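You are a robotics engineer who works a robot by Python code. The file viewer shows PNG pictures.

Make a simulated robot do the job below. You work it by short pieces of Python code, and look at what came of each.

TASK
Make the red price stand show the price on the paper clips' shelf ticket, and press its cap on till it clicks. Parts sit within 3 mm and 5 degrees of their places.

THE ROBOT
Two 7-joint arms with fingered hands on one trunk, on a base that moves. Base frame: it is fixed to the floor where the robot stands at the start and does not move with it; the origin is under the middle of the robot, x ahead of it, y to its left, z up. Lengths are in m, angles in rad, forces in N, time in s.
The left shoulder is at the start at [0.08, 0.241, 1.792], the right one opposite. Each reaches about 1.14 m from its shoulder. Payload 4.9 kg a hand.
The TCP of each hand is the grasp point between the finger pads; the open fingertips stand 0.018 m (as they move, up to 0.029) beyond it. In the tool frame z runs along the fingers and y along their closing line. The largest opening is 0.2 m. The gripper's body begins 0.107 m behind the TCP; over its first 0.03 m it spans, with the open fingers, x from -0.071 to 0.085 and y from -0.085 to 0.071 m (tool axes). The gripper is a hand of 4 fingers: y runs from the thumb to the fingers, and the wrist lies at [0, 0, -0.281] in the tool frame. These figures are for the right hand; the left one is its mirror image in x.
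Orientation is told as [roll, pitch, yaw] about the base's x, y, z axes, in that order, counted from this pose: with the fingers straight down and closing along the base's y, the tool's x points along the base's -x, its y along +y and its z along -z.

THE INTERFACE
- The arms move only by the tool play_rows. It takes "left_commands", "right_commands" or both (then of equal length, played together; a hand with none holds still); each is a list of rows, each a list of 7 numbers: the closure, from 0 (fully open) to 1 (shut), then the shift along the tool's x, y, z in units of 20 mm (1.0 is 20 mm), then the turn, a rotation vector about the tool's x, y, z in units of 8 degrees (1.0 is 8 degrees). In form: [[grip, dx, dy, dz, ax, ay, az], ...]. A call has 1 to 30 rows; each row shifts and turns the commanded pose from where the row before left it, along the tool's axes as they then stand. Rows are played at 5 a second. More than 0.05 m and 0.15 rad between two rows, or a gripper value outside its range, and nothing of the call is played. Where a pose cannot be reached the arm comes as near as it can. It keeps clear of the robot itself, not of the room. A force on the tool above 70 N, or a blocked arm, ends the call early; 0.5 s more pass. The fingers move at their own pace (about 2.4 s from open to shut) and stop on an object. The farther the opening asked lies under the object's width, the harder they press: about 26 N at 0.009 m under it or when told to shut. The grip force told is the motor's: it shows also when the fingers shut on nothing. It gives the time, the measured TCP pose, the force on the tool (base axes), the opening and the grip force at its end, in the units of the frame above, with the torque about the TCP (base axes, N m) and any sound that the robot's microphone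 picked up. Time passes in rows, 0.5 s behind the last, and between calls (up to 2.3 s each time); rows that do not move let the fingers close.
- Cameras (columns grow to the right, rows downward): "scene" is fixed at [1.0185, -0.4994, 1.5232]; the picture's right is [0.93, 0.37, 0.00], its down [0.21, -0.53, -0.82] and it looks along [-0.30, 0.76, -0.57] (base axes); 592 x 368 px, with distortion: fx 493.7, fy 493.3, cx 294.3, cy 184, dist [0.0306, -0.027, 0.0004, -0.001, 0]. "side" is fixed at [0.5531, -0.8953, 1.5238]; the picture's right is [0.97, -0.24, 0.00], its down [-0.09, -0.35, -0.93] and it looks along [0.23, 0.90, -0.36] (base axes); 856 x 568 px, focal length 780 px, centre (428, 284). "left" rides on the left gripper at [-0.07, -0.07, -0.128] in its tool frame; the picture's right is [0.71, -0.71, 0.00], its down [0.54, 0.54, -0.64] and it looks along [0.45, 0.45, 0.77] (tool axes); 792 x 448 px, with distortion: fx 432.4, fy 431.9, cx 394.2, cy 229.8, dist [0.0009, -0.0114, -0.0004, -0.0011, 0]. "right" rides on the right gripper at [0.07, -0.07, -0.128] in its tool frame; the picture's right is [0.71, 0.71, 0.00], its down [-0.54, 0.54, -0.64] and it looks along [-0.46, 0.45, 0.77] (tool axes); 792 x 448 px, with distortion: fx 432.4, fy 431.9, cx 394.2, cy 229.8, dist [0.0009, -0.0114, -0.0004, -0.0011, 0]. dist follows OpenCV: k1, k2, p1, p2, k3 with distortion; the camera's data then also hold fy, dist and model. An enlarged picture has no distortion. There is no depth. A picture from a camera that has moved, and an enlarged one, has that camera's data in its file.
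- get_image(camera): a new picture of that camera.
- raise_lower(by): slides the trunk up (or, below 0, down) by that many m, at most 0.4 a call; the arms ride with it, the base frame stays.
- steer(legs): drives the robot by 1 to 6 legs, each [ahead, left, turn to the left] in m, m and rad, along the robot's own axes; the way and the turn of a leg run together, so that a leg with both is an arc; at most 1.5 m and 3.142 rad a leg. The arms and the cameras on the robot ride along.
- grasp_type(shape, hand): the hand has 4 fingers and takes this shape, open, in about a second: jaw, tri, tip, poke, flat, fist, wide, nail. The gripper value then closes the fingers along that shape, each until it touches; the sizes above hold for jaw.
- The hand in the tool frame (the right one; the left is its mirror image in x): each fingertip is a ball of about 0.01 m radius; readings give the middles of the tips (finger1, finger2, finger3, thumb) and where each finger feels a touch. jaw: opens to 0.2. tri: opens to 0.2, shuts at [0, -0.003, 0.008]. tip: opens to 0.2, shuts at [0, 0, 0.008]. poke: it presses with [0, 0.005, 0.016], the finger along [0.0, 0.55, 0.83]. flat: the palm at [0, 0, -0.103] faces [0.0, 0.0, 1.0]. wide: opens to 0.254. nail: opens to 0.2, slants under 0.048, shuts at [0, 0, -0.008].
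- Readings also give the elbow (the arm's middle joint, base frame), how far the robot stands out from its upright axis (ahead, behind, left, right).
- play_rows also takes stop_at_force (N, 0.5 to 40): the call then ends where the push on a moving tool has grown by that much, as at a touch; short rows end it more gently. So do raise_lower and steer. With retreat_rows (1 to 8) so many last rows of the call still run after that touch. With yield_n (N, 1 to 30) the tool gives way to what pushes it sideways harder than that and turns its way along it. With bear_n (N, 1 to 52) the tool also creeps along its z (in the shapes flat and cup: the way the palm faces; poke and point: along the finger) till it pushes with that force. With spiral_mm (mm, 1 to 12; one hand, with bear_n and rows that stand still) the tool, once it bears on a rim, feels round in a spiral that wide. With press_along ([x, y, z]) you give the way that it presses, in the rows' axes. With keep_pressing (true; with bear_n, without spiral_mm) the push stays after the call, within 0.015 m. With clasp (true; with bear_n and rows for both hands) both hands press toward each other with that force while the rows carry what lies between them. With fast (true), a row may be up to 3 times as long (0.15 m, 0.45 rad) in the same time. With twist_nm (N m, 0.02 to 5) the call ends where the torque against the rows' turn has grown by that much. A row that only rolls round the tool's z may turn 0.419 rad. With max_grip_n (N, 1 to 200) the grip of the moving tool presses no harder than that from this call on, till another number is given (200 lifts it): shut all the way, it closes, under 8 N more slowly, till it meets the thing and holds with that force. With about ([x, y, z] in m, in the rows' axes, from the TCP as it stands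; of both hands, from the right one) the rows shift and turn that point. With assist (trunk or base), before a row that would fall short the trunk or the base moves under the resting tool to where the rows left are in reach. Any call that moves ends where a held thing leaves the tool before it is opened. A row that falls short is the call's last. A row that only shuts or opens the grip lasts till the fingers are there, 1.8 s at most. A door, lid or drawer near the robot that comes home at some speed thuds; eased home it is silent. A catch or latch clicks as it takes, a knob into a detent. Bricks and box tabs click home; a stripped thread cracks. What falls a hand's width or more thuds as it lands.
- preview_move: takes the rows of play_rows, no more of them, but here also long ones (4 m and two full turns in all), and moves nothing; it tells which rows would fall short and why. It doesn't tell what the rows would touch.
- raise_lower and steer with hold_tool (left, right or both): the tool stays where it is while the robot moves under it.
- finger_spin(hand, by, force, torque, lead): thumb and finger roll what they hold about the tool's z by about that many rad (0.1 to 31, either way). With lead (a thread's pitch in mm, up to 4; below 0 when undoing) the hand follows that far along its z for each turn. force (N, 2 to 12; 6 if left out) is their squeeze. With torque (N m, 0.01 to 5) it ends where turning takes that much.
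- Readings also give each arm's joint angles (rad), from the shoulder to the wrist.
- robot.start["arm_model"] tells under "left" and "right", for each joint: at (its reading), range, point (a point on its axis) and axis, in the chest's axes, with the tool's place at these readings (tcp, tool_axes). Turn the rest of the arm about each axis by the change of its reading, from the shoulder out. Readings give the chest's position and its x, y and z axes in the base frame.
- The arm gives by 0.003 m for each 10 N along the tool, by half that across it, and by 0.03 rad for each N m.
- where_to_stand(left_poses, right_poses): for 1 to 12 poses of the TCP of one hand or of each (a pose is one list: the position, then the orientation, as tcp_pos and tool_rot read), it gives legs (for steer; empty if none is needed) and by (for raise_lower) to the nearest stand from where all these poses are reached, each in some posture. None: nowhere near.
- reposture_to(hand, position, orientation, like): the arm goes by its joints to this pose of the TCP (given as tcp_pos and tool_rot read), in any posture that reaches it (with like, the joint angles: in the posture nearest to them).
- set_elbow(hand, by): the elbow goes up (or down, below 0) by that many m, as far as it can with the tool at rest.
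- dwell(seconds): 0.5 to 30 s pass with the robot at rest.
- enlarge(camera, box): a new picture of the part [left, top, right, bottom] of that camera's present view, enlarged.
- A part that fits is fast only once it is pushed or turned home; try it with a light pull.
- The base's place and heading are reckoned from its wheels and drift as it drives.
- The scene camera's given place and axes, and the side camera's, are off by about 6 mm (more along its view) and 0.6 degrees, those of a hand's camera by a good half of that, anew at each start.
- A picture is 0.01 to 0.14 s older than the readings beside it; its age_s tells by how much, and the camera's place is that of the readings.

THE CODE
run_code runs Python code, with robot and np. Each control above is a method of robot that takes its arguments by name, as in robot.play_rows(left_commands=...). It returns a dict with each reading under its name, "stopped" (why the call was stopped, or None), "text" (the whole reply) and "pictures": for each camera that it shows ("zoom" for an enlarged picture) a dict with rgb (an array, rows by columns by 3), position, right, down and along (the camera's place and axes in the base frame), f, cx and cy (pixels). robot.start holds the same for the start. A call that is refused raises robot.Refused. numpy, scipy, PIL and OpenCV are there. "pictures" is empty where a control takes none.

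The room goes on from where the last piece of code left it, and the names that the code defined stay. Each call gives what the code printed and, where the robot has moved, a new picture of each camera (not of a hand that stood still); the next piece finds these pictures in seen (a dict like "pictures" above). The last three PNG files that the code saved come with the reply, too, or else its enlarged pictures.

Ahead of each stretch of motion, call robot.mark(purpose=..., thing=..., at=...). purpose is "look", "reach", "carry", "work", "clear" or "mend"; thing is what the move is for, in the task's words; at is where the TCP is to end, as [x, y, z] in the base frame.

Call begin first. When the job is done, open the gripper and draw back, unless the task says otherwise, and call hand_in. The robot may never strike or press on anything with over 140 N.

Request:
begin()

```text
The code runs in /workdir/runs/start0.
time: 0.0
left_tcp_pos: [0.5772, 0.3561, 1.2105]
left_tool_rot: [0.0, 0.001, -0.001]
left_contact_force: [-0.6, 0.5, -0.1]
left_moment: [0.04, -0.02, 0.0]
left_grip_width: 0.1999
left_gripper_force: 0.0
left_shape: jaw
left_fingertips: [[-0.1099, -0.0001, 0.0076], [0.0003, 0.1101, 0.0082], [0.1102, -0.0002, 0.0082], [-0.0004, -0.1092, 0.008]]
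left_joint angles: [0.182, 0.166, 0.052, 1.84, -0.009, -2.002, 1.335]
left_elbow: [0.1933, 0.2627, 1.3588]
right_tcp_pos: [0.4963, -0.0319, 1.1353]
right_tool_rot: [0.001, 0.001, 0.0]
right_contact_force: [0.7, -0.2, 0.1]
right_moment: [0.02, 0.01, -0.02]
right_grip_width: 0.1997
right_gripper_force: 0.1
right_shape: jaw
right_fingertips: [[0.1089, -0.0001, 0.0077], [-0.0008, 0.1081, 0.0076], [-0.1093, -0.0005, 0.0082], [0.0, -0.1104, 0.0082]]
right_joint angles: [-0.449, 0.026, -0.019, 1.817, 0.0, -1.841, -1.103]
right_elbow: [0.1287, -0.2183, 1.3467]
trunk travel left (down, up): [-0.81, 0.03]
robot x, y, heading: [-0.0006, 0.0033, 0.005]
stands out: [0.698, 0.3, 0.477, 0.344]
chest position: [0.0054, 0.0022, 1.792]
chest axes: [[1.0, 0.0, -0.003], [0.0, 1.0, -0.0008], [0.003, 0.0008, 1.0]]
at 0 s; pictures: scene, right, left, side
```

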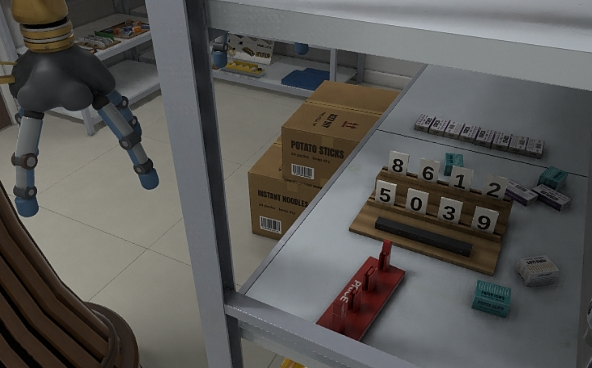

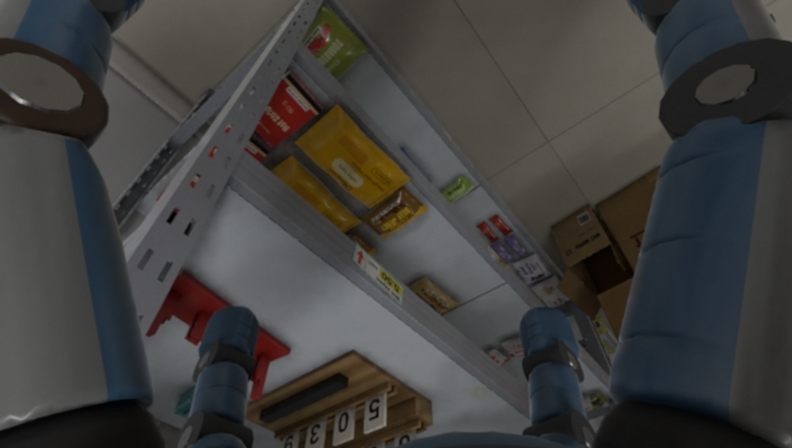

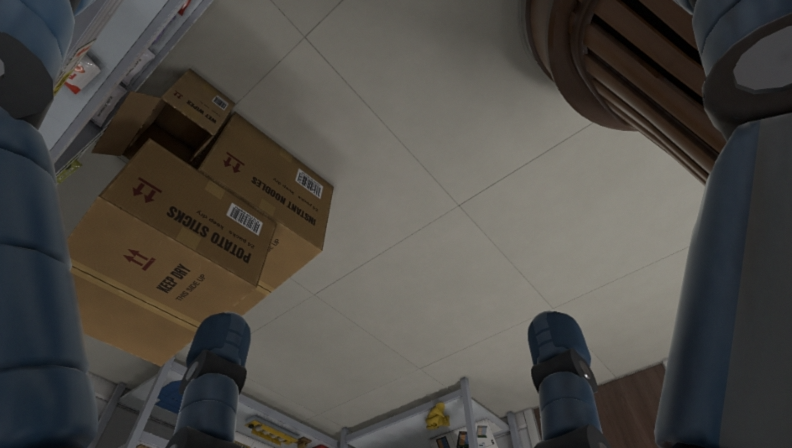

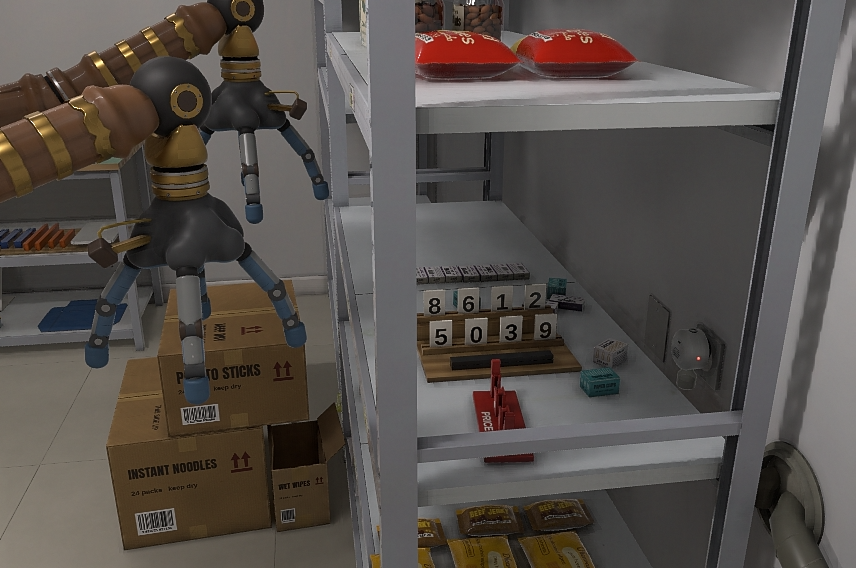

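```python
import numpy as np, cv2, json
from PIL import Image
print(robot.start.keys())
def save(p,name):
    Image.fromarray(np.asarray(p['rgb']).astype(np.uint8)).save(name)
def zoom(cam,box,name):
    r=robot.enlarge(camera=cam,box=box)
    p=r['pictures']['zoom']
    save(p,name)
    return p
z1=zoom('scene',[300,220,440,360],'z1.png')
z2=zoom('side',[400,270,640,480],'z2.png')
z3=zoom('right',[320,220,440,320],'z3.png')
for k,v in z1.items():
    if k!='rgb': print(k,v)
print(z1['rgb'].shape)
for c,p in robot.start['pictures'].items():
    print(c,{k:v for k,v in p.items() if k!='rgb'})
print(robot.start['arm_model'])
```

```text
dict_keys(['stopped', 'text', 'time', 'left_tcp_pos', 'left_tool_rot', 'left_contact_force', 'left_moment', 'left_grip_width', 'left_gripper_force', 'left_shape', 'left_fingertips', 'left_joint angles', 'left_elbow', 'right_tcp_pos', 'right_tool_rot', 'right_contact_force', 'right_moment', 'right_grip_width', 'right_gripper_force', 'right_shape', 'right_fingertips', 'right_joint angles', 'right_elbow', 'trunk travel left (down, up)', 'robot x, y, heading', 'stands out', 'chest position', 'chest axes', 'pictures', 'arm_model'])
position [ 1.0185 -0.4994  1.5232]
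right [0.9287 0.3708 0.    ]
down [ 0.2122 -0.5317 -0.8199]
along [-0.304   0.7615 -0.5725]
f 1320.7
cx 93.7
cy -96.2
age_s 0.117
(373, 592, 3)
scene {'position': array([ 1.0185, -0.4994,  1.5232]), 'right': array([0.9287, 0.3708, 0.    ]), 'down': array([ 0.2122, -0.5317, -0.8199]), 'along': array([-0.304 ,  0.7615, -0.5725]), 'f': 493.7, 'cx': 294.3, 'cy': 184.0, 'fy': 493.3, 'dist': array([ 0.0306, -0.027 ,  0.0004, -0.001 ,  0.    ]), 'model': 'radial', 'age_s': 0.117}
right {'position': array([ 0.4247, -0.102 ,  1.2641]), 'right': array([-7.067e-01,  7.075e-01,  2.000e-04]), 'down': array([0.5428, 0.5419, 0.6417]), 'along': array([ 0.4539,  0.4536, -0.767 ]), 'f': 432.4, 'cx': 394.2, 'cy': 229.8, 'fy': 431.9, 'dist': array([ 0.0009, -0.0114, -0.0004, -0.0011,  0.    ]), 'model': 'radial', 'age_s': 0.111}
left {'position': array([0.6459, 0.2861, 1.3393]), 'right': array([-0.7084, -0.7058,  0.0014]), 'down': array([-0.5405,  0.5438,  0.6419]), 'along': array([-0.4537,  0.454 , -0.7668]), 'f': 432.4, 'cx': 394.2, 'cy': 229.8, 'fy': 431.9, 'dist': array([ 0.0009, -0.0114, -0.0004, -0.0011,  0.    ]), 'model': 'radial', 'age_s': 0.116}
side {'position': array([ 0.5531, -0.8953,  1.5238]), 'right': array([ 0.9699, -0.2437,  0.    ]), 'down': array([-0.0879, -0.3497, -0.9327]), 'along': array([ 0.2273,  0.9046, -0.3606]), 'f': 780.3, 'cx': 428.0, 'cy': 284.0, 'age_s': 0.116}
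{'left': {'at': [0.18151, 0.16511, 0.05184, 1.83975, -0.0089, -2.00259, 1.33448], 'range': [[-1.8675, 1.8675], [-1.15192, 2.16421], [-2.56563, 2.56563], [0.03491, 2.56563], [-2.86234, 2.86234], [-2.00713, 2.00713], [-3.00197, 3.00197]], 'point': [[0.0742, 0.2394, 0.1109], [0.0745, 0.2395, 0.0006], [0.0966, 0.2436, -0.1317], [0.1879, 0.2626, -0.4334], [0.3214, 0.2944, -0.415], [0.5686, 0.3539, -0.2962], [0.569, 0.354, -0.3662]], 'axis': [[-0.003, -0.0008, 1.0], [0.1805, -0.9836, -0.0002], [-0.1647, -0.0305, 0.9859], [0.2305, -0.973, 0.0084], [-0.8808, -0.2123, -0.4232], [0.2341, -0.9722, 0.0004], [-0.0051, -0.0008, 1.0]], 'slides': [False, False, False, False, False, False, False], 'tcp': [0.57, 0.3542, -0.5769], 'tool_axes': [[-1.0, 0.0, -0.0051], [0.0, 1.0, 0.0008], [0.0051, 0.0008, -1.0]]}, 'right': {'at': [-0.44855, 0.02601, -0.01885, 1.81636, -0.00052, -1.84062, -1.10357], 'range': [[-1.8675, 1.8675], [-1.15192, 2.16421], [-2.56563, 2.56563], [0.03491, 2.56563], [-2.86234, 2.86234], [-2.00713, 2.00713], [-3.00197, 3.00197]], 'point': [[0.0742, -0.2425, 0.1105], [0.0745, -0.2424, 0.0002], [0.0781, -0.2408, -0.1339], [0.1234, -0.2183, -0.4456], [0.2469, -0.156, -0.4496], [0.488, -0.0342, -0.3735], [0.4884, -0.0341, -0.4435]], 'axis': [[0.003, 0.0008, -1.0], [0.4337, -0.9011, 0.0006], [0.0265, 0.0121, -0.9996], [0.4506, -0.8927, 0.0011], [0.8591, 0.434, 0.2713], [0.4505, -0.8928, 0.0016], [0.0052, 0.0008, -1.0]], 'slides': [False, False, False, False, False, False, False], 'tcp': [0.4895, -0.0339, -0.6542], 'tool_axes': [[-1.0, 0.0, -0.0052], [0.0, 1.0, 0.0008], [0.0052, 0.0008, -1.0]]}}
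at 0 s; pictures: z1.png, z2.png, z3.png
```

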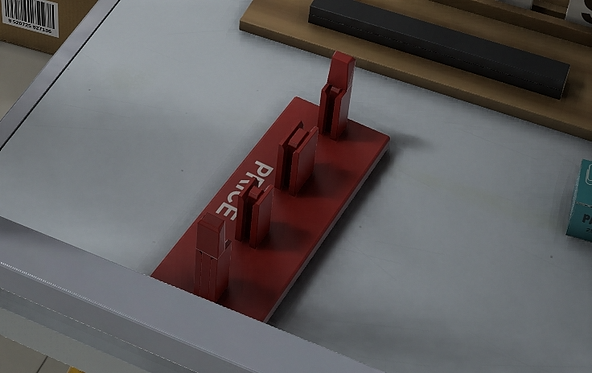

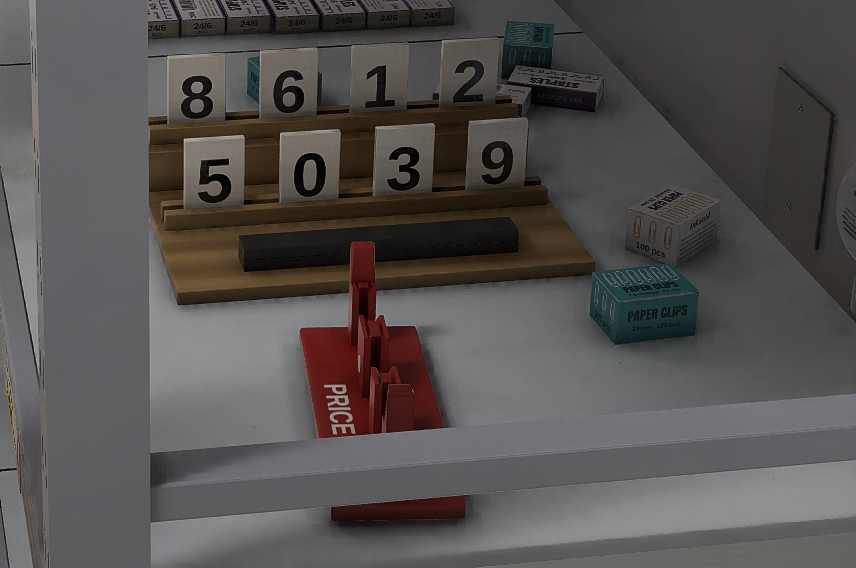

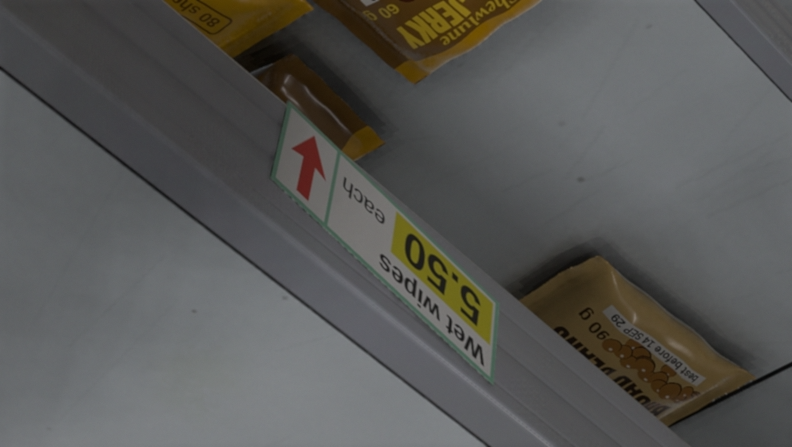

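```python
z1=zoom('right',[420,260,660,448],'z1.png')
z2=zoom('left',[0,0,260,220],'z2.png')
z3=zoom('side',[300,20,460,200],'z3.png')
```

```text
at 0 s; pictures: z1.png, z2.png, z3.png
```

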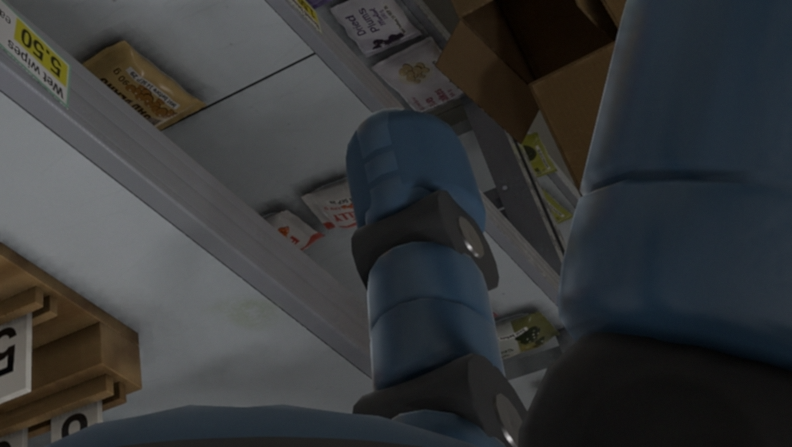

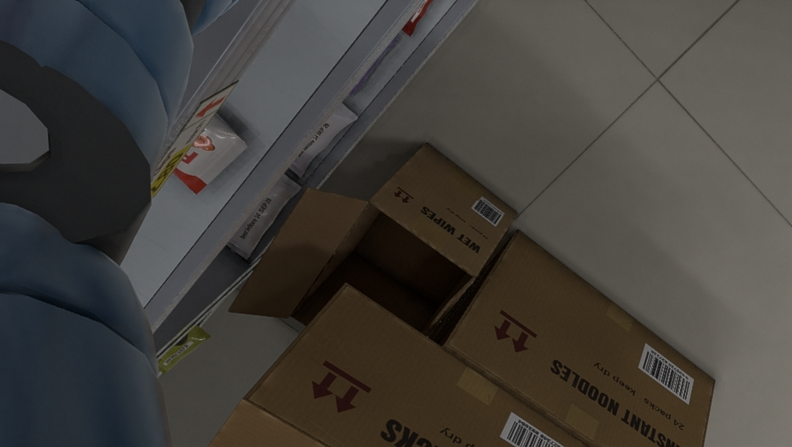

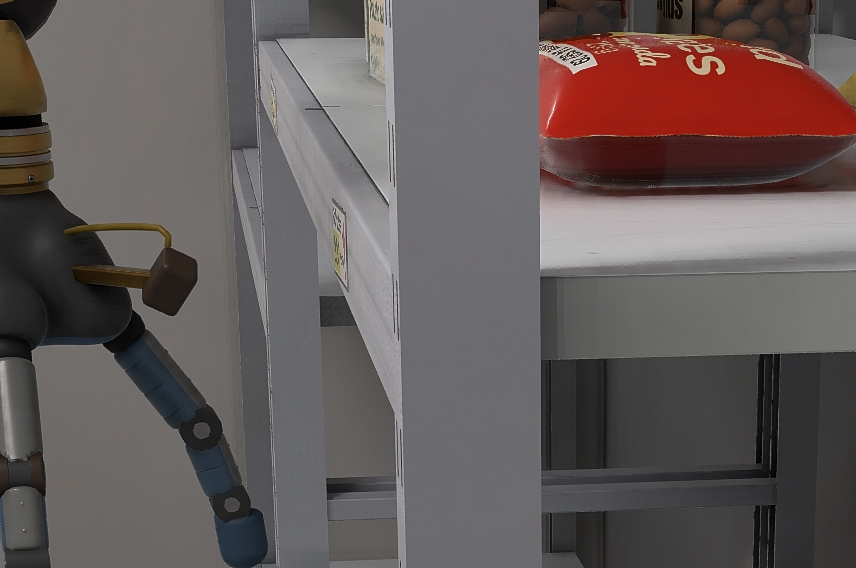

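```python
z1=zoom('left',[30,20,130,110],'z1.png')
z2=zoom('side',[330,70,380,130],'z2.png')
z3=zoom('right',[470,220,560,290],'z3.png')
```

```text
at 0 s; pictures: z1.png, z2.png, z3.png
```

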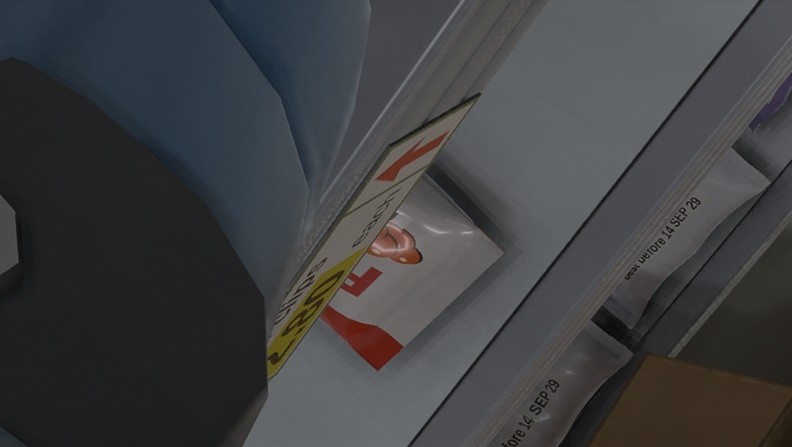

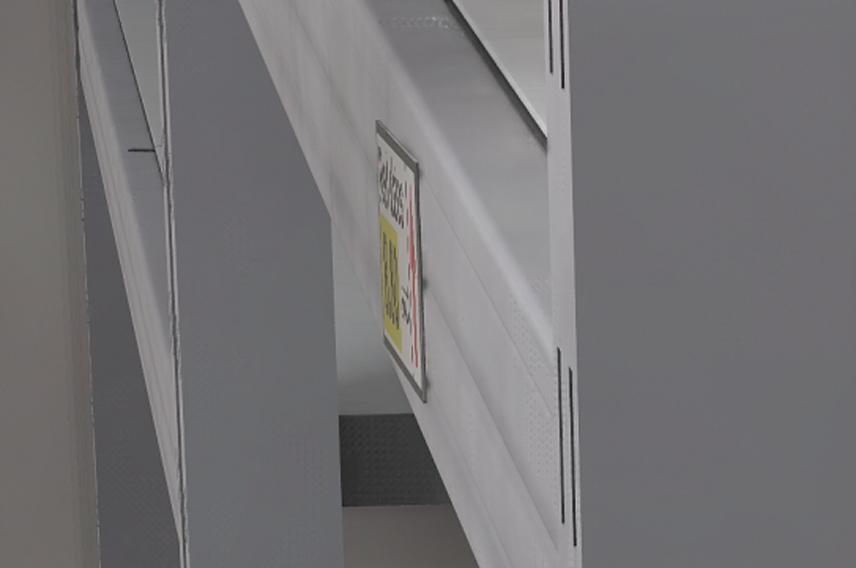

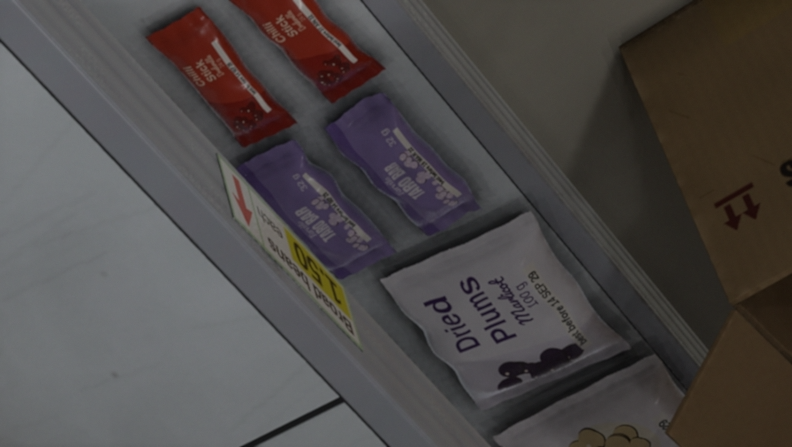

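```python
z=zoom('left',[50,35,105,105],'z0.png')
print({k:v for k,v in z.items() if k!='rgb'}, z['rgb'].shape)
def ray(p,u,v):
    if 'dist' in p and p.get('dist') is not None:
        K=np.array([[p['f'],0,p['cx']],[0,p.get('fy',p['f']),p['cy']],[0,0,1]])
        x,y=cv2.undistortPoints(np.array([[[u,v]]],float),K,np.array(p['dist']))[0,0]
    else:
        x=(u-p['cx'])/p['f']; y=(v-p['cy'])/p['f']
    d=np.array(p['right'])*x+np.array(p['down'])*y+np.array(p['along'])
    return np.array(p['position']),d/np.linalg.norm(d)
def proj(p,X):
    X=np.atleast_2d(np.asarray(X,float))-np.array(p['position'])
    c=np.stack([X@np.array(p['right']),X@np.array(p['down']),X@np.array(p['along'])],-1)
    x=c[:,0]/c[:,2]; y=c[:,1]/c[:,2]
    if 'dist' in p and p.get('dist') is not None:
        k1,k2,p1,p2,k3=p['dist']; r2=x*x+y*y
        rad=1+k1*r2+k2*r2**2+k3*r2**3
        x,y=x*rad+2*p1*x*y+p2*(r2+2*x*x), y*rad+p1*(r2+2*y*y)+2*p2*x*y
    return np.stack([x*p['f']+p['cx'],y*p.get('fy',p['f'])+p['cy']],-1)
def onplane(p,u,v,axis,val):
    o,d=ray(p,u,v); t=(val-o[axis])/d[axis]; return o+t*d
def tri(obs):
    A=np.zeros((3,3));b=np.zeros(3)
    rs=[ray(*o) for o in obs]
    for o,d in rs:
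        M=np.eye(3)-np.outer(d,d);A+=M;b+=M@o
    X=np.linalg.solve(A,b)
    return X,[float(np.linalg.norm(np.cross(X-o,d))) for o,d in rs]
def rect(p,O,U,V,w,h,res):
    us,vs=np.meshgrid(np.arange(int(w/res))*res,np.arange(int(h/res))*res)
    X=np.array(O)+us[...,None]*np.array(U)+vs[...,None]*np.array(V)
    q=proj(p,X.reshape(-1,3)).reshape(*us.shape,2).astype(np.float32)
    return cv2.remap(np.asarray(p['rgb']).astype(np.uint8),q[...,0],q[...,1],cv2.INTER_CUBIC)
S=robot.start['pictures']
# stand's points
z1=robot.enlarge(camera='scene',box=[300,220,440,360])['pictures']['zoom']
z2=robot.enlarge(camera='side',box=[400,270,640,480])['pictures']['zoom']
print('far post top',tri([(z1,343,56),(z2,363,244)]))
print('near post top',tri([(z1,210,218),(z2,400,388)]))
print('base far left',tri([(z1,296,97),(z2,300,328)]))
print('base far right',tri([(z1,390,137),(z2,415,326)]))
print('rack corner',tri([(z1,240,22),(z2,177,294)]))
z3=robot.enlarge(camera='right',box=[320,220,440,320])['pictures']['zoom']
for X in [0.70,0.71,0.72,0.73]:
    print(X,onplane(z3,290,103,0,X),onplane(z3,272,177,0,X),onplane(z3,494,382,0,X))
```

```text
{'position': array([0.6459, 0.2861, 1.3393]), 'right': array([-0.7084, -0.7058,  0.0014]), 'down': array([-0.5405,  0.5438,  0.6419]), 'along': array([-0.4537,  0.454 , -0.7668]), 'f': 2725.3, 'cx': 2396.7, 'cy': 1234.7, 'age_s': 0.116} (447, 792, 3)
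far post top (array([0.92905104, 0.15130553, 0.96373432]), [0.003458913513186779, 0.0034589135131867644])
near post top (array([ 0.89251965, -0.01322866,  0.96764338]), [0.002577203221611078, 0.002577203221611006])
base far left (array([0.89852815, 0.17130966, 0.90093396]), [0.004101115318329792, 0.004101115318329706])
base far right (array([0.96596209, 0.15577876, 0.90187034]), [0.003845097124744238, 0.003845097124744384])
rack corner (array([0.83905823, 0.23874186, 0.89659503]), [0.004164124841604427, 0.004164124841604192])
0.7 [0.7        0.10905878 0.87771909] [0.7        0.10570018 0.90873187] [0.7        0.18619563 0.92807661]
0.71 [0.71       0.11672529 0.86368419] [0.71       0.11324469 0.89582348] [0.71       0.19666405 0.9158709 ]
0.72 [0.72       0.12439179 0.84964928] [0.72       0.12078919 0.88291508] [0.72       0.20713247 0.90366518]
0.73 [0.73       0.13205829 0.83561438] [0.73       0.12833369 0.87000668] [0.73       0.21760089 0.89145946]
at 0 s; pictures: z0.png
```

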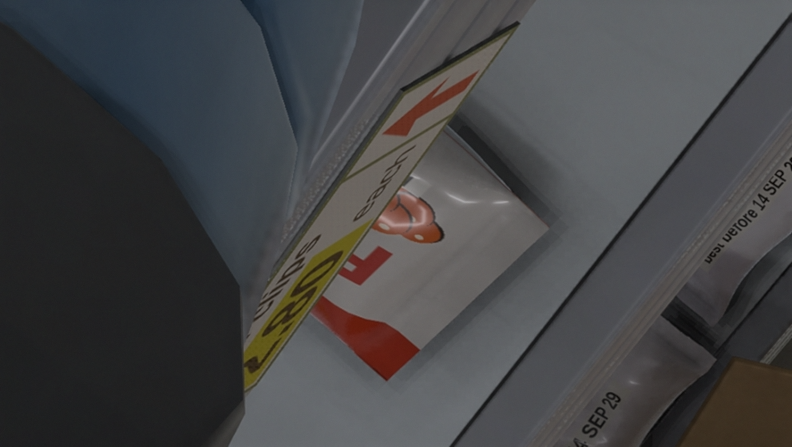

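```python
za=zoom('scene',[340,130,530,290],'z1.png')
zb=zoom('side',[410,270,590,390],'z2.png')
zc=zoom('right',[130,250,450,448],'z3.png')
```

```text
at 0 s; pictures: z1.png, z2.png, z3.png
```

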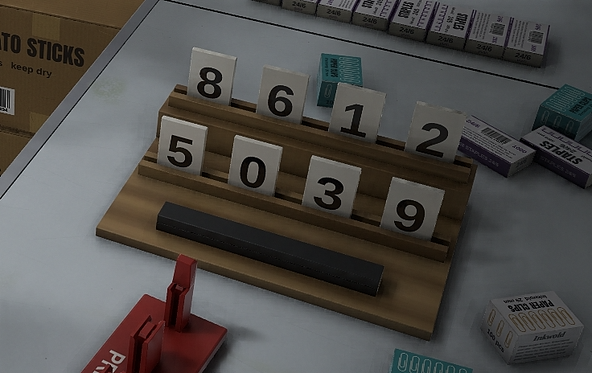

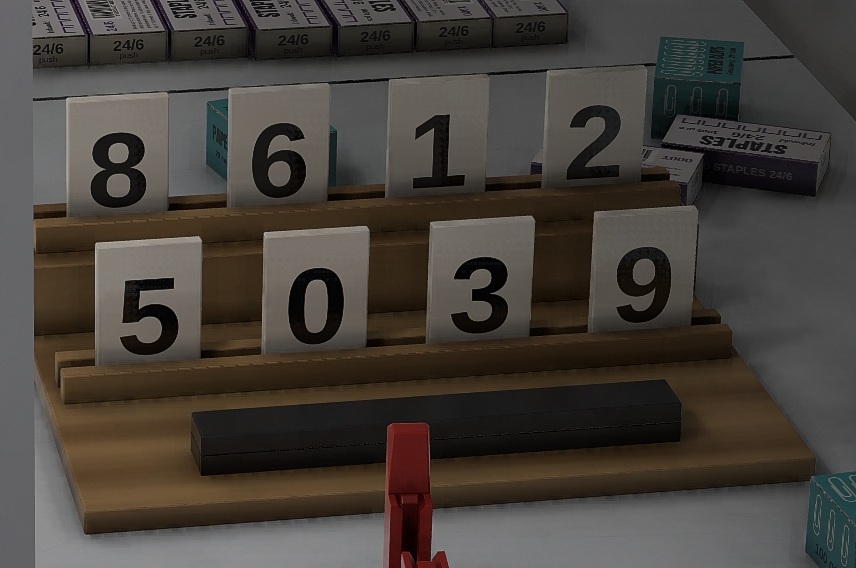

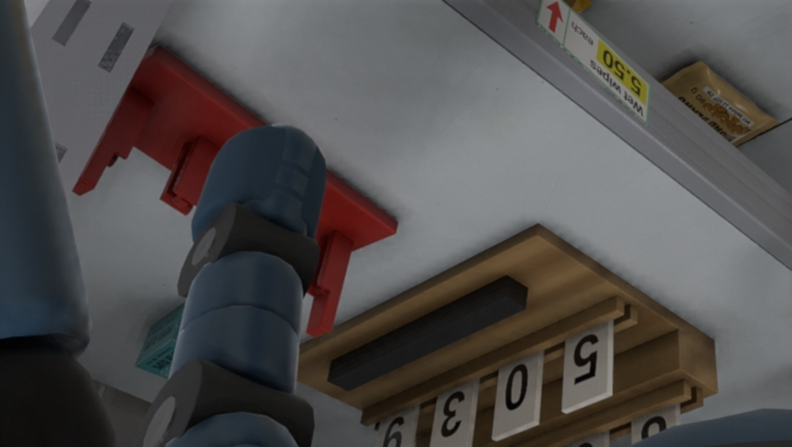

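```python
np.set_printoptions(precision=4,suppress=True)
def T(n,obs):
    X,r=tri(obs); print(n,X,np.round(r,4)); return X
T('rack FL',[(za,96,228),(zb,83,512),(zc,539,235)])
T('rack FL sc-r',[(za,96,228),(zc,539,235)])
T('rack FL si-r',[(zb,83,512),(zc,539,235)])
T('rack FR',[(za,433,333),(zb,815,457)])
T('5 TL',[(za,162,118),(zb,95,247),(zc,612,396)])
T('5 TR',[(za,206,130),(zb,202,241),(zc,562,413)])
T('0 TL',[(za,233,138),(zb,263,236),(zc,539,425)])
T('0 TR',[(za,279,150),(zb,369,231),(zc,492,441)])
T('9 TL',[(za,391,181),(zb,594,215)])
T('9 TR',[(za,444,195),(zb,698,210)])
T('8 TL',[(za,192,50),(zb,66,102)])
T('8 TR',[(za,236,61),(zb,168,97)])
T('2 TL',[(za,416,104),(zb,546,74)])
T('2 TR',[(za,466,116),(zb,647,69)])
T('cap FL top',[(za,158,215),(zb,200,440)])
T('cap FR top',[(za,378,279),(zb,681,406)])
T('cap BL top',[(za,166,202),(zb,191,412)])
T('cap BR top',[(za,383,265),(zb,667,380)])
T('stand far post top',[(z1,343,56),(z2,363,244),(zc,320,333)])
T('stand near post top',[(z1,210,218),(z2,400,388),(zc,81,191)])
T('stand base far left',[(z1,296,97),(z2,300,328),(zc,396,231)])
sc=S['scene'];si=S['side'];ri=S['right']
for uv in [(232,289),(425,66),(378,130)]: print('shelf edge scene',onplane(sc,*uv,2,0.89))
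for uv in [(341,207),(501,202),(715,400)]: print('shelf edge side',onplane(si,*uv,2,0.89))
for uv in [(235,193),(400,330),(520,420)]: print('shelf edge right',onplane(ri,*uv,2,0.89))
```

```text
rack FL [0.8395 0.2316 0.904 ] [0.0048 0.0047 0.003 ]
rack FL sc-r [0.8425 0.2316 0.9028] [0.003 0.003]
rack FL si-r [0.8341 0.2266 0.9103] [0.0018 0.0018]
rack FR [1.1107 0.2146 0.8978] [0.0044 0.0044]
5 TL [0.8671 0.3238 0.9648] [0.0054 0.0045 0.0043]
5 TR [0.9065 0.3168 0.9659] [0.0047 0.0045 0.0035]
0 TL [0.9298 0.3166 0.9654] [0.0056 0.0042 0.0043]
0 TR [0.9689 0.3092 0.9669] [0.0045 0.004  0.0035]
9 TL [1.0596 0.3137 0.9578] [0.0046 0.0046]
9 TR [1.1005 0.31   0.9576] [0.0041 0.0041]
8 TL [0.8734 0.4056 0.9872] [0.0039 0.0039]
8 TR [0.9138 0.4023 0.9867] [0.0039 0.0039]
2 TL [1.0677 0.3914 0.9858] [0.0041 0.0041]
2 TR [1.1074 0.3841 0.9876] [0.0035 0.0035]
cap FL top [0.8866 0.256  0.9124] [0.0035 0.0035]
cap FR top [1.0659 0.2397 0.9135] [0.0023 0.0023]
cap BL top [0.8886 0.2743 0.9141] [0.0041 0.0041]
cap BR top [1.0675 0.2563 0.9156] [0.0029 0.0029]
stand far post top [0.929  0.1462 0.9687] [0.0042 0.0038 0.0026]
stand near post top [ 0.893  -0.0149  0.9709] [0.0034 0.0028 0.0029]
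stand base far left [0.8985 0.1647 0.9065] [0.0044 0.0048 0.0018]
shelf edge scene [0.6998 0.0111 0.89  ]
shelf edge scene [0.8348 1.1578 0.89  ]
shelf edge scene [0.7957 0.658  0.89  ]
shelf edge side [0.8548 1.3851 0.89  ]
shelf edge side [1.343  1.3218 0.89  ]
shelf edge side [1.2779 0.0733 0.89  ]
shelf edge right [ 0.7287 -0.0349  0.89  ]
shelf edge right [0.7699 0.2544 0.89  ]
shelf edge right [0.8014 0.5932 0.89  ]
at 0 s; pictures: none, as the robot has not moved
```

```python
zd=zoom('side',[320,0,856,568],'z1.png')
ze=zoom('scene',[130,0,592,368],'z2.png')
im=Image.fromarray(sc['rgb']).resize((592*2,368*2),Image.LANCZOS); im.save('z2.png')
im=Image.fromarray(si['rgb']).resize((856*2,568*2),Image.LANCZOS); im.save('z1.png')
im=Image.fromarray(ri['rgb']).resize((792*2,448*2),Image.LANCZOS); im.save('z3.png')
```

```text
at 0 s; pictures: z2.png, z1.png, z3.png
```

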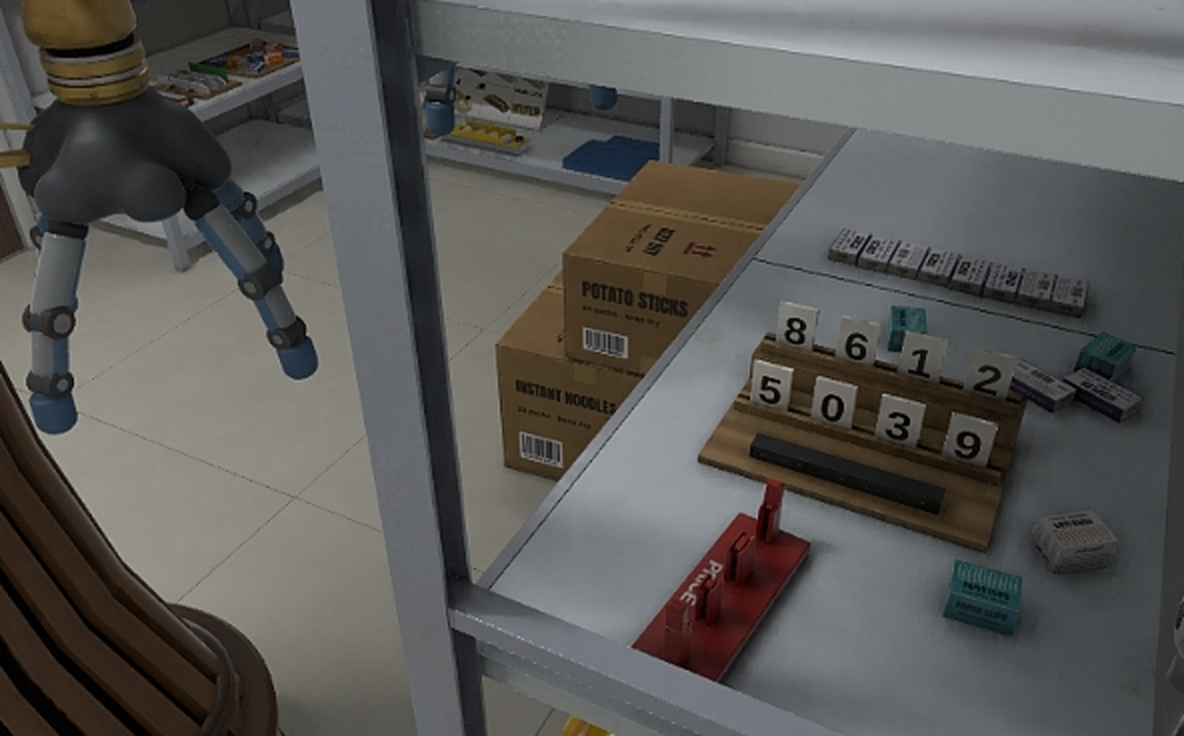

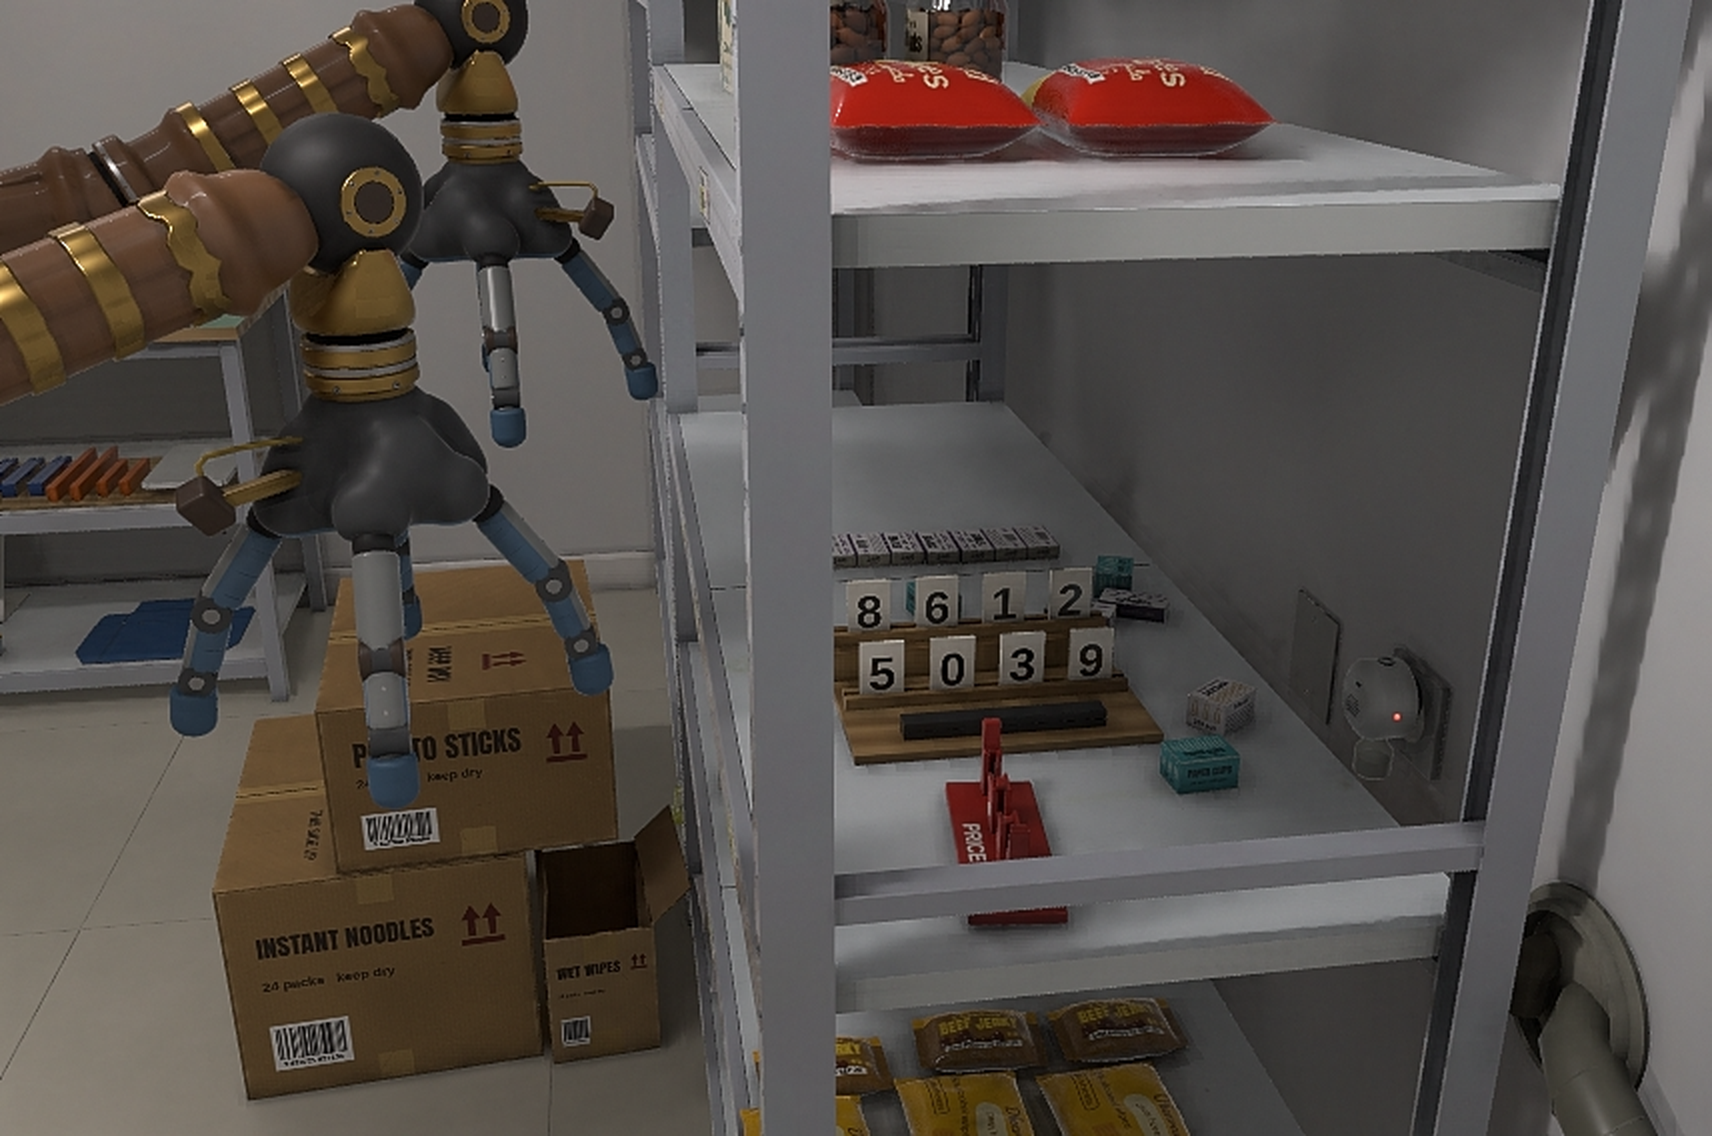

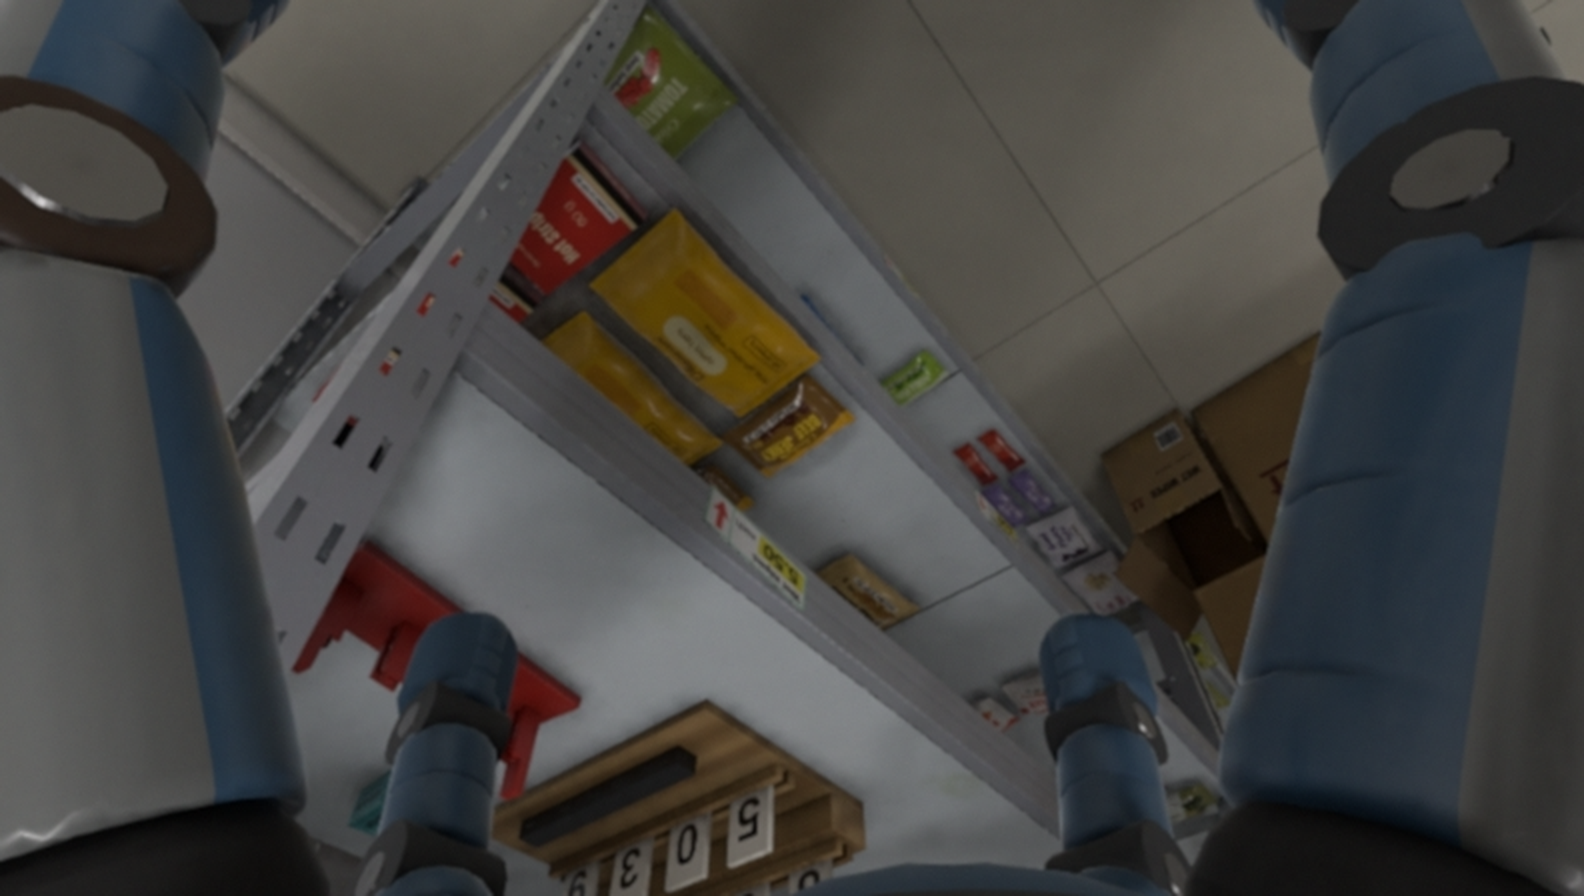

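```python
def plane(p,a,b):
    o,d1=ray(p,*a);_,d2=ray(p,*b);n=np.cross(d1,d2);n/=np.linalg.norm(n);return n,n@o
def line(n,o1,o2,axis,vals):
    n1,c1=plane(*o1);n2,c2=plane(*o2)
    e=np.zeros(3);e[axis]=1
    print(n,[np.linalg.solve(np.array([n1,n2,e]),[c1,c2,v]) for v in vals])
line('upper beam bottom',(si,(416,133),(775,124)),(sc,(210,28),(592,93)),0,[0.78,1.0,1.2])
line('upper beam top',(si,(416,108),(778,99)),(sc,(210,0),(592,52)),0,[0.78,1.0,1.2])
line('rail far top',(si,(417,438),(740,410)),(sc,(236,291),(407,368)),0,[0.78,1.0,1.2])
line('rail near bottom',(si,(417,463),(738,433)),(sc,(226,314),(345,368)),0,[0.78,1.0,1.2])
line('post near-left edge',(si,(370,0),(380,568)),(sc,(145,0),(208,368)),2,[0.9,1.1,1.3])
line('post far-right edge',(ri,(229,185),(322,5)),(sc,(207,0),(244,368)),2,[0.9,1.1,1.3])
line('shelf front inner edge',(ri,(229,187),(525,420)),(sc,(245,293),(428,65)),1,[0,0.3,0.6])
print('upper front beam far end',onplane(si,327,45,1,1.39),onplane(si,327,32,1,1.39),onplane(si,372,150,1,0.0))
print('boxes',onplane(si,124,549,2,0),onplane(si,271,528,2,0),onplane(si,277,531,2,0),onplane(si,330,523,2,0))
print('floor shelf',onplane(ri,325,0,2,0.1),onplane(ri,560,275,2,0.1))
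print('base rim', onplane(sc,138,345,2,0.15),onplane(S['left'],560,90,2,0.1))
from scipy.spatial.transform import Rotation as Rot
AM=robot.start['arm_model']
def fk(side,q,cp,ca):
    m=AM[side]; Rm=np.eye(3); t=np.zeros(3); pts=[]
    for i in range(7):
        p=np.array(m['point'][i]); a=np.array(m['axis'][i]); a=a/np.linalg.norm(a)
        pts.append(Rm@p+t)
        Ri=Rot.from_rotvec(a*(q[i]-m['at'][i])).as_matrix()
        t=Rm@(p-Ri@p)+t; Rm=Rm@Ri
    tcp=Rm@np.array(m['tcp'])+t; Rt=Rm@np.array(m['tool_axes']).T
    C=np.array(ca).T
    return np.array([C@p+cp for p in pts]),C@tcp+cp,C@Rt
st=robot.start
print(fk('left',st['left_joint angles'],np.array(st['chest position']),st['chest axes']))
```

```text
upper beam bottom [array([ 0.78  , -0.0907,  1.3746]), array([ 1.    , -0.1067,  1.3732]), array([ 1.2   , -0.1212,  1.3719])]
upper beam top [array([ 0.78  , -0.0913,  1.401 ]), array([ 1.    , -0.1025,  1.4   ]), array([ 1.2   , -0.1127,  1.3991])]
rail far top [array([ 0.78  , -0.072 ,  0.9874]), array([ 1.    , -0.111 ,  0.9999]), array([ 1.2   , -0.1464,  1.0112])]
rail near bottom [array([ 0.78  , -0.1024,  0.971 ]), array([ 1.    , -0.1333,  0.9794]), array([ 1.2   , -0.1615,  0.987 ])]
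post near-left edge [array([ 0.6935, -0.08  ,  0.9   ]), array([ 0.6946, -0.0828,  1.1   ]), array([ 0.6958, -0.0855,  1.3   ])]
post far-right edge [array([ 0.7404, -0.0416,  0.9   ]), array([ 0.7396, -0.0414,  1.1   ]), array([ 0.7387, -0.0411,  1.3   ])]
shelf front inner edge [array([0.7265, 0.    , 0.8957]), array([0.7577, 0.3   , 0.8968]), array([0.7889, 0.6   , 0.8979])]
upper front beam far end [0.835  1.39   1.3597] [0.8366 1.39   1.3944] [0.7106 0.     1.3411]
boxes [0.1472 1.0861 0.    ] [0.564  1.0771 0.    ] [0.5805 1.0589 0.    ] [0.7383 1.0572 0.    ]
floor shelf [ 0.7167 -0.047   0.1   ] [0.823  1.1993 0.1   ]
base rim [0.155  0.2744 0.15  ] [-0.0547  0.2946  0.1   ]
(array([[0.0799, 0.2417, 1.9025],
       [0.0799, 0.2417, 1.7922],
       [0.1017, 0.2457, 1.6598],
       [0.1924, 0.2646, 1.3579],
       [0.3259, 0.2965, 1.3761],
       [0.5733, 0.3562, 1.4944],
       [0.5736, 0.3563, 1.4244]]), array([0.5743, 0.3564, 1.2137]), array([[-1.    , -0.0012,  0.0038],
       [-0.0012,  1.    ,  0.0004],
       [-0.0038,  0.0004, -1.    ]]))
at 0 s; pictures: none, as the robot has not moved
```

```python
robot.mark(purpose='reach',thing='digit tile for the price stand',at=[1.087,0.388,0.985])
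r=robot.grasp_type(shape='tip',hand='left')
print(r['text'])
zt=zoom('left',[20,35,125,125],'z1.png')
```

```text
time: 0.9
left_tcp_pos: [0.5775, 0.3558, 1.2105]
left_tool_rot: [-0.002, 0.001, -0.001]
left_contact_force: [0.1, -0.4, 0.4]
left_moment: [-0.02, -0.04, 0.02]
left_grip_width: 0.1999
left_gripper_force: 0.1
left_shape: tip
left_fingertips: [[-0.1442, 0.0, -0.0115], [0.0003, 0.1101, 0.0082], [0.144, -0.0003, -0.0117], [-0.0004, -0.1092, 0.008]]
left_joint angles: [0.182, 0.166, 0.052, 1.838, -0.009, -2.004, 1.335]
left_elbow: [0.1909, 0.2652, 1.3581]
right_tcp_pos: [0.4964, -0.0322, 1.135]
right_tool_rot: [-0.001, 0.001, 0.0]
right_contact_force: [-0.9, -0.4, -0.2]
right_moment: [-0.01, -0.02, 0.0]
right_grip_width: 0.1997
right_gripper_force: 0.0
right_shape: jaw
right_fingertips: [[0.1089, -0.0001, 0.0077], [-0.0008, 0.1081, 0.0076], [-0.1093, -0.0005, 0.0082], [0.0, -0.1104, 0.0082]]
right_joint angles: [-0.449, 0.026, -0.019, 1.815, 0.0, -1.841, -1.105]
right_elbow: [0.1304, -0.2161, 1.3477]
trunk travel left (down, up): [-0.81, 0.03]
robot x, y, heading: [-0.0006, 0.0033, 0.005]
stands out: [0.736, 0.3, 0.477, 0.344]
chest position: [0.0054, 0.0022, 1.792]
chest axes: [[1.0, 0.0, -0.0031], [0.0, 1.0, -0.0008], [0.0031, 0.0008, 1.0]]
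at 1 s; pictures: scene, side, z1.png
```

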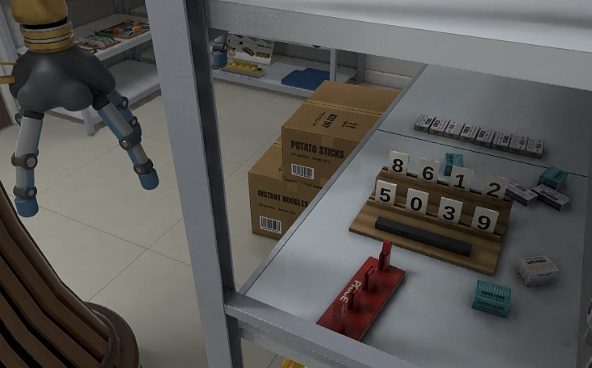

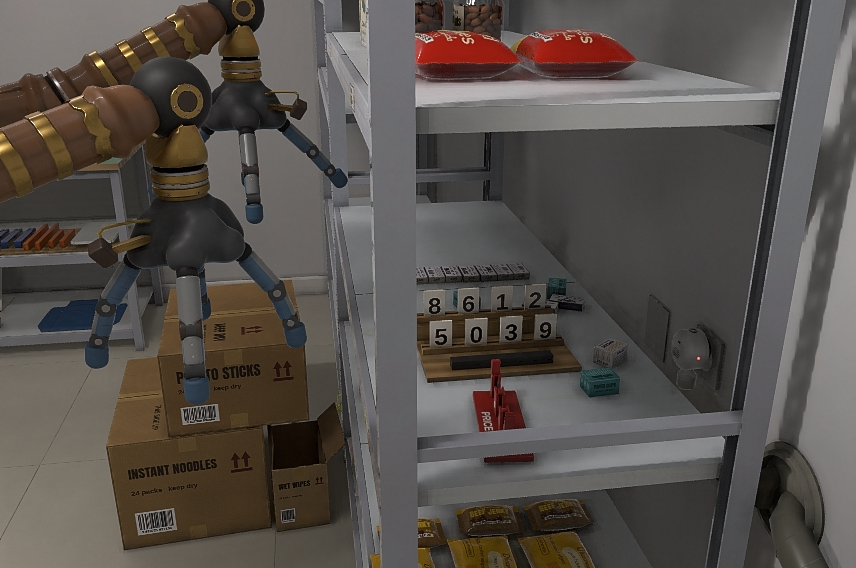

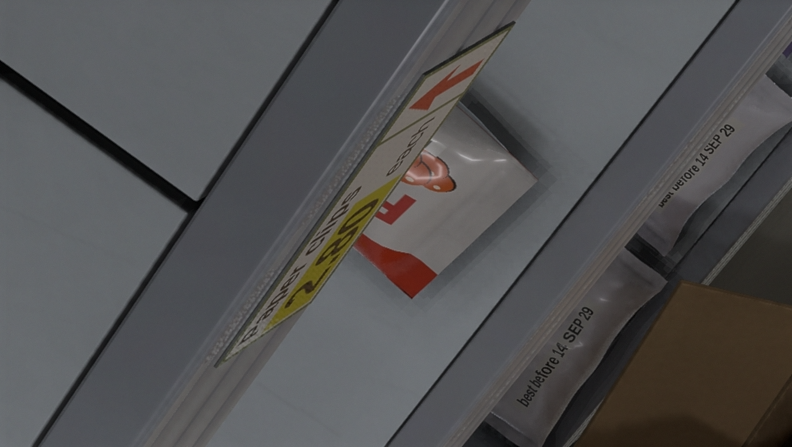

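```python
acc=[]
for i in range(3):
    zt=robot.enlarge(camera='left',box=[35,38,110,113])['pictures']['zoom']
    acc.append(zt['rgb'].astype(float))
zt=dict(zt); zt['rgb']=np.mean(acc,0)
n=np.array([np.cos(-0.105),np.sin(-0.105),0]); e=np.array([-n[1],n[0],0])
O=np.array([0.7265-0.03,0,0])
o,d=ray(S['left'],72,78); t=((O-o)@n)/(d@n); C=o+t*d; print(C)
im=rect(zt,C+e*0.075+np.array([0,0,0.035]),-e,[0,0,-1],0.16,0.07,0.0002)
im=np.clip(im.astype(float)*1.8,0,255).astype(np.uint8)
Image.fromarray(im).save('z1.png')
p=robot.get_image(camera='left')['pictures']['left']; save(p,'z2.png')
```

```text
[0.7635 0.6358 0.8989]
at 1 s; pictures: z1.png, z2.png
```

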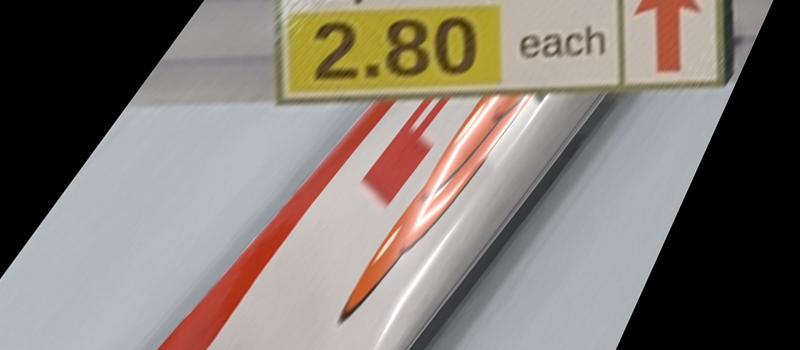

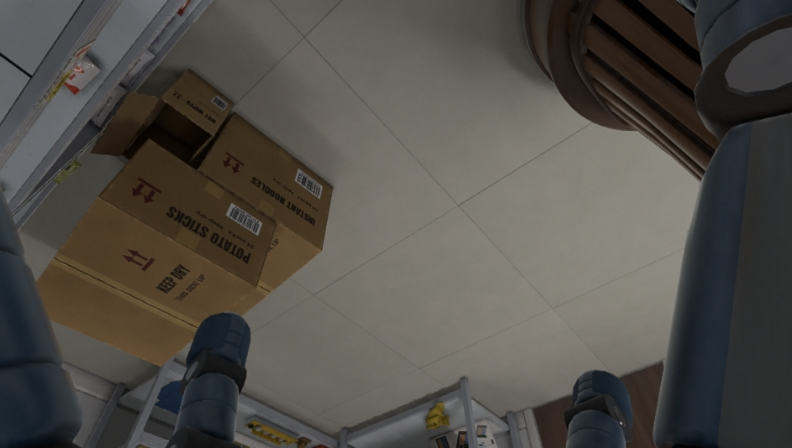

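```python
def zavg(cam,box,name=None,n=3,gain=1.0):
    acc=[]
    for i in range(n):
        z=robot.enlarge(camera=cam,box=box)['pictures']['zoom']; acc.append(z['rgb'].astype(float))
    z=dict(z); z['rgb']=np.mean(acc,0)
    if name: Image.fromarray(np.clip(z['rgb']*gain,0,255).astype(np.uint8)).save(name)
    return z
def up(z,name,s=2,gain=1.0,crop=None):
    im=np.clip(z['rgb']*gain,0,255).astype(np.uint8)
    if crop: im=im[crop[1]:crop[3],crop[0]:crop[2]]
    Image.fromarray(im).resize((int(im.shape[1]*s),int(im.shape[0]*s)),Image.BICUBIC).save(name)
A1=zavg('scene',[330,238,420,300]); up(A1,'z1.png',2,2.0)
A2=zavg('scene',[310,280,400,342]); up(A2,'z2.png',2,2.0)
A3=zavg('side',[440,352,580,445]); up(A3,'z3.png',2,2.0,crop=[150,0,600,568])
```

```text
at 1 s; pictures: z1.png, z2.png, z3.png
```

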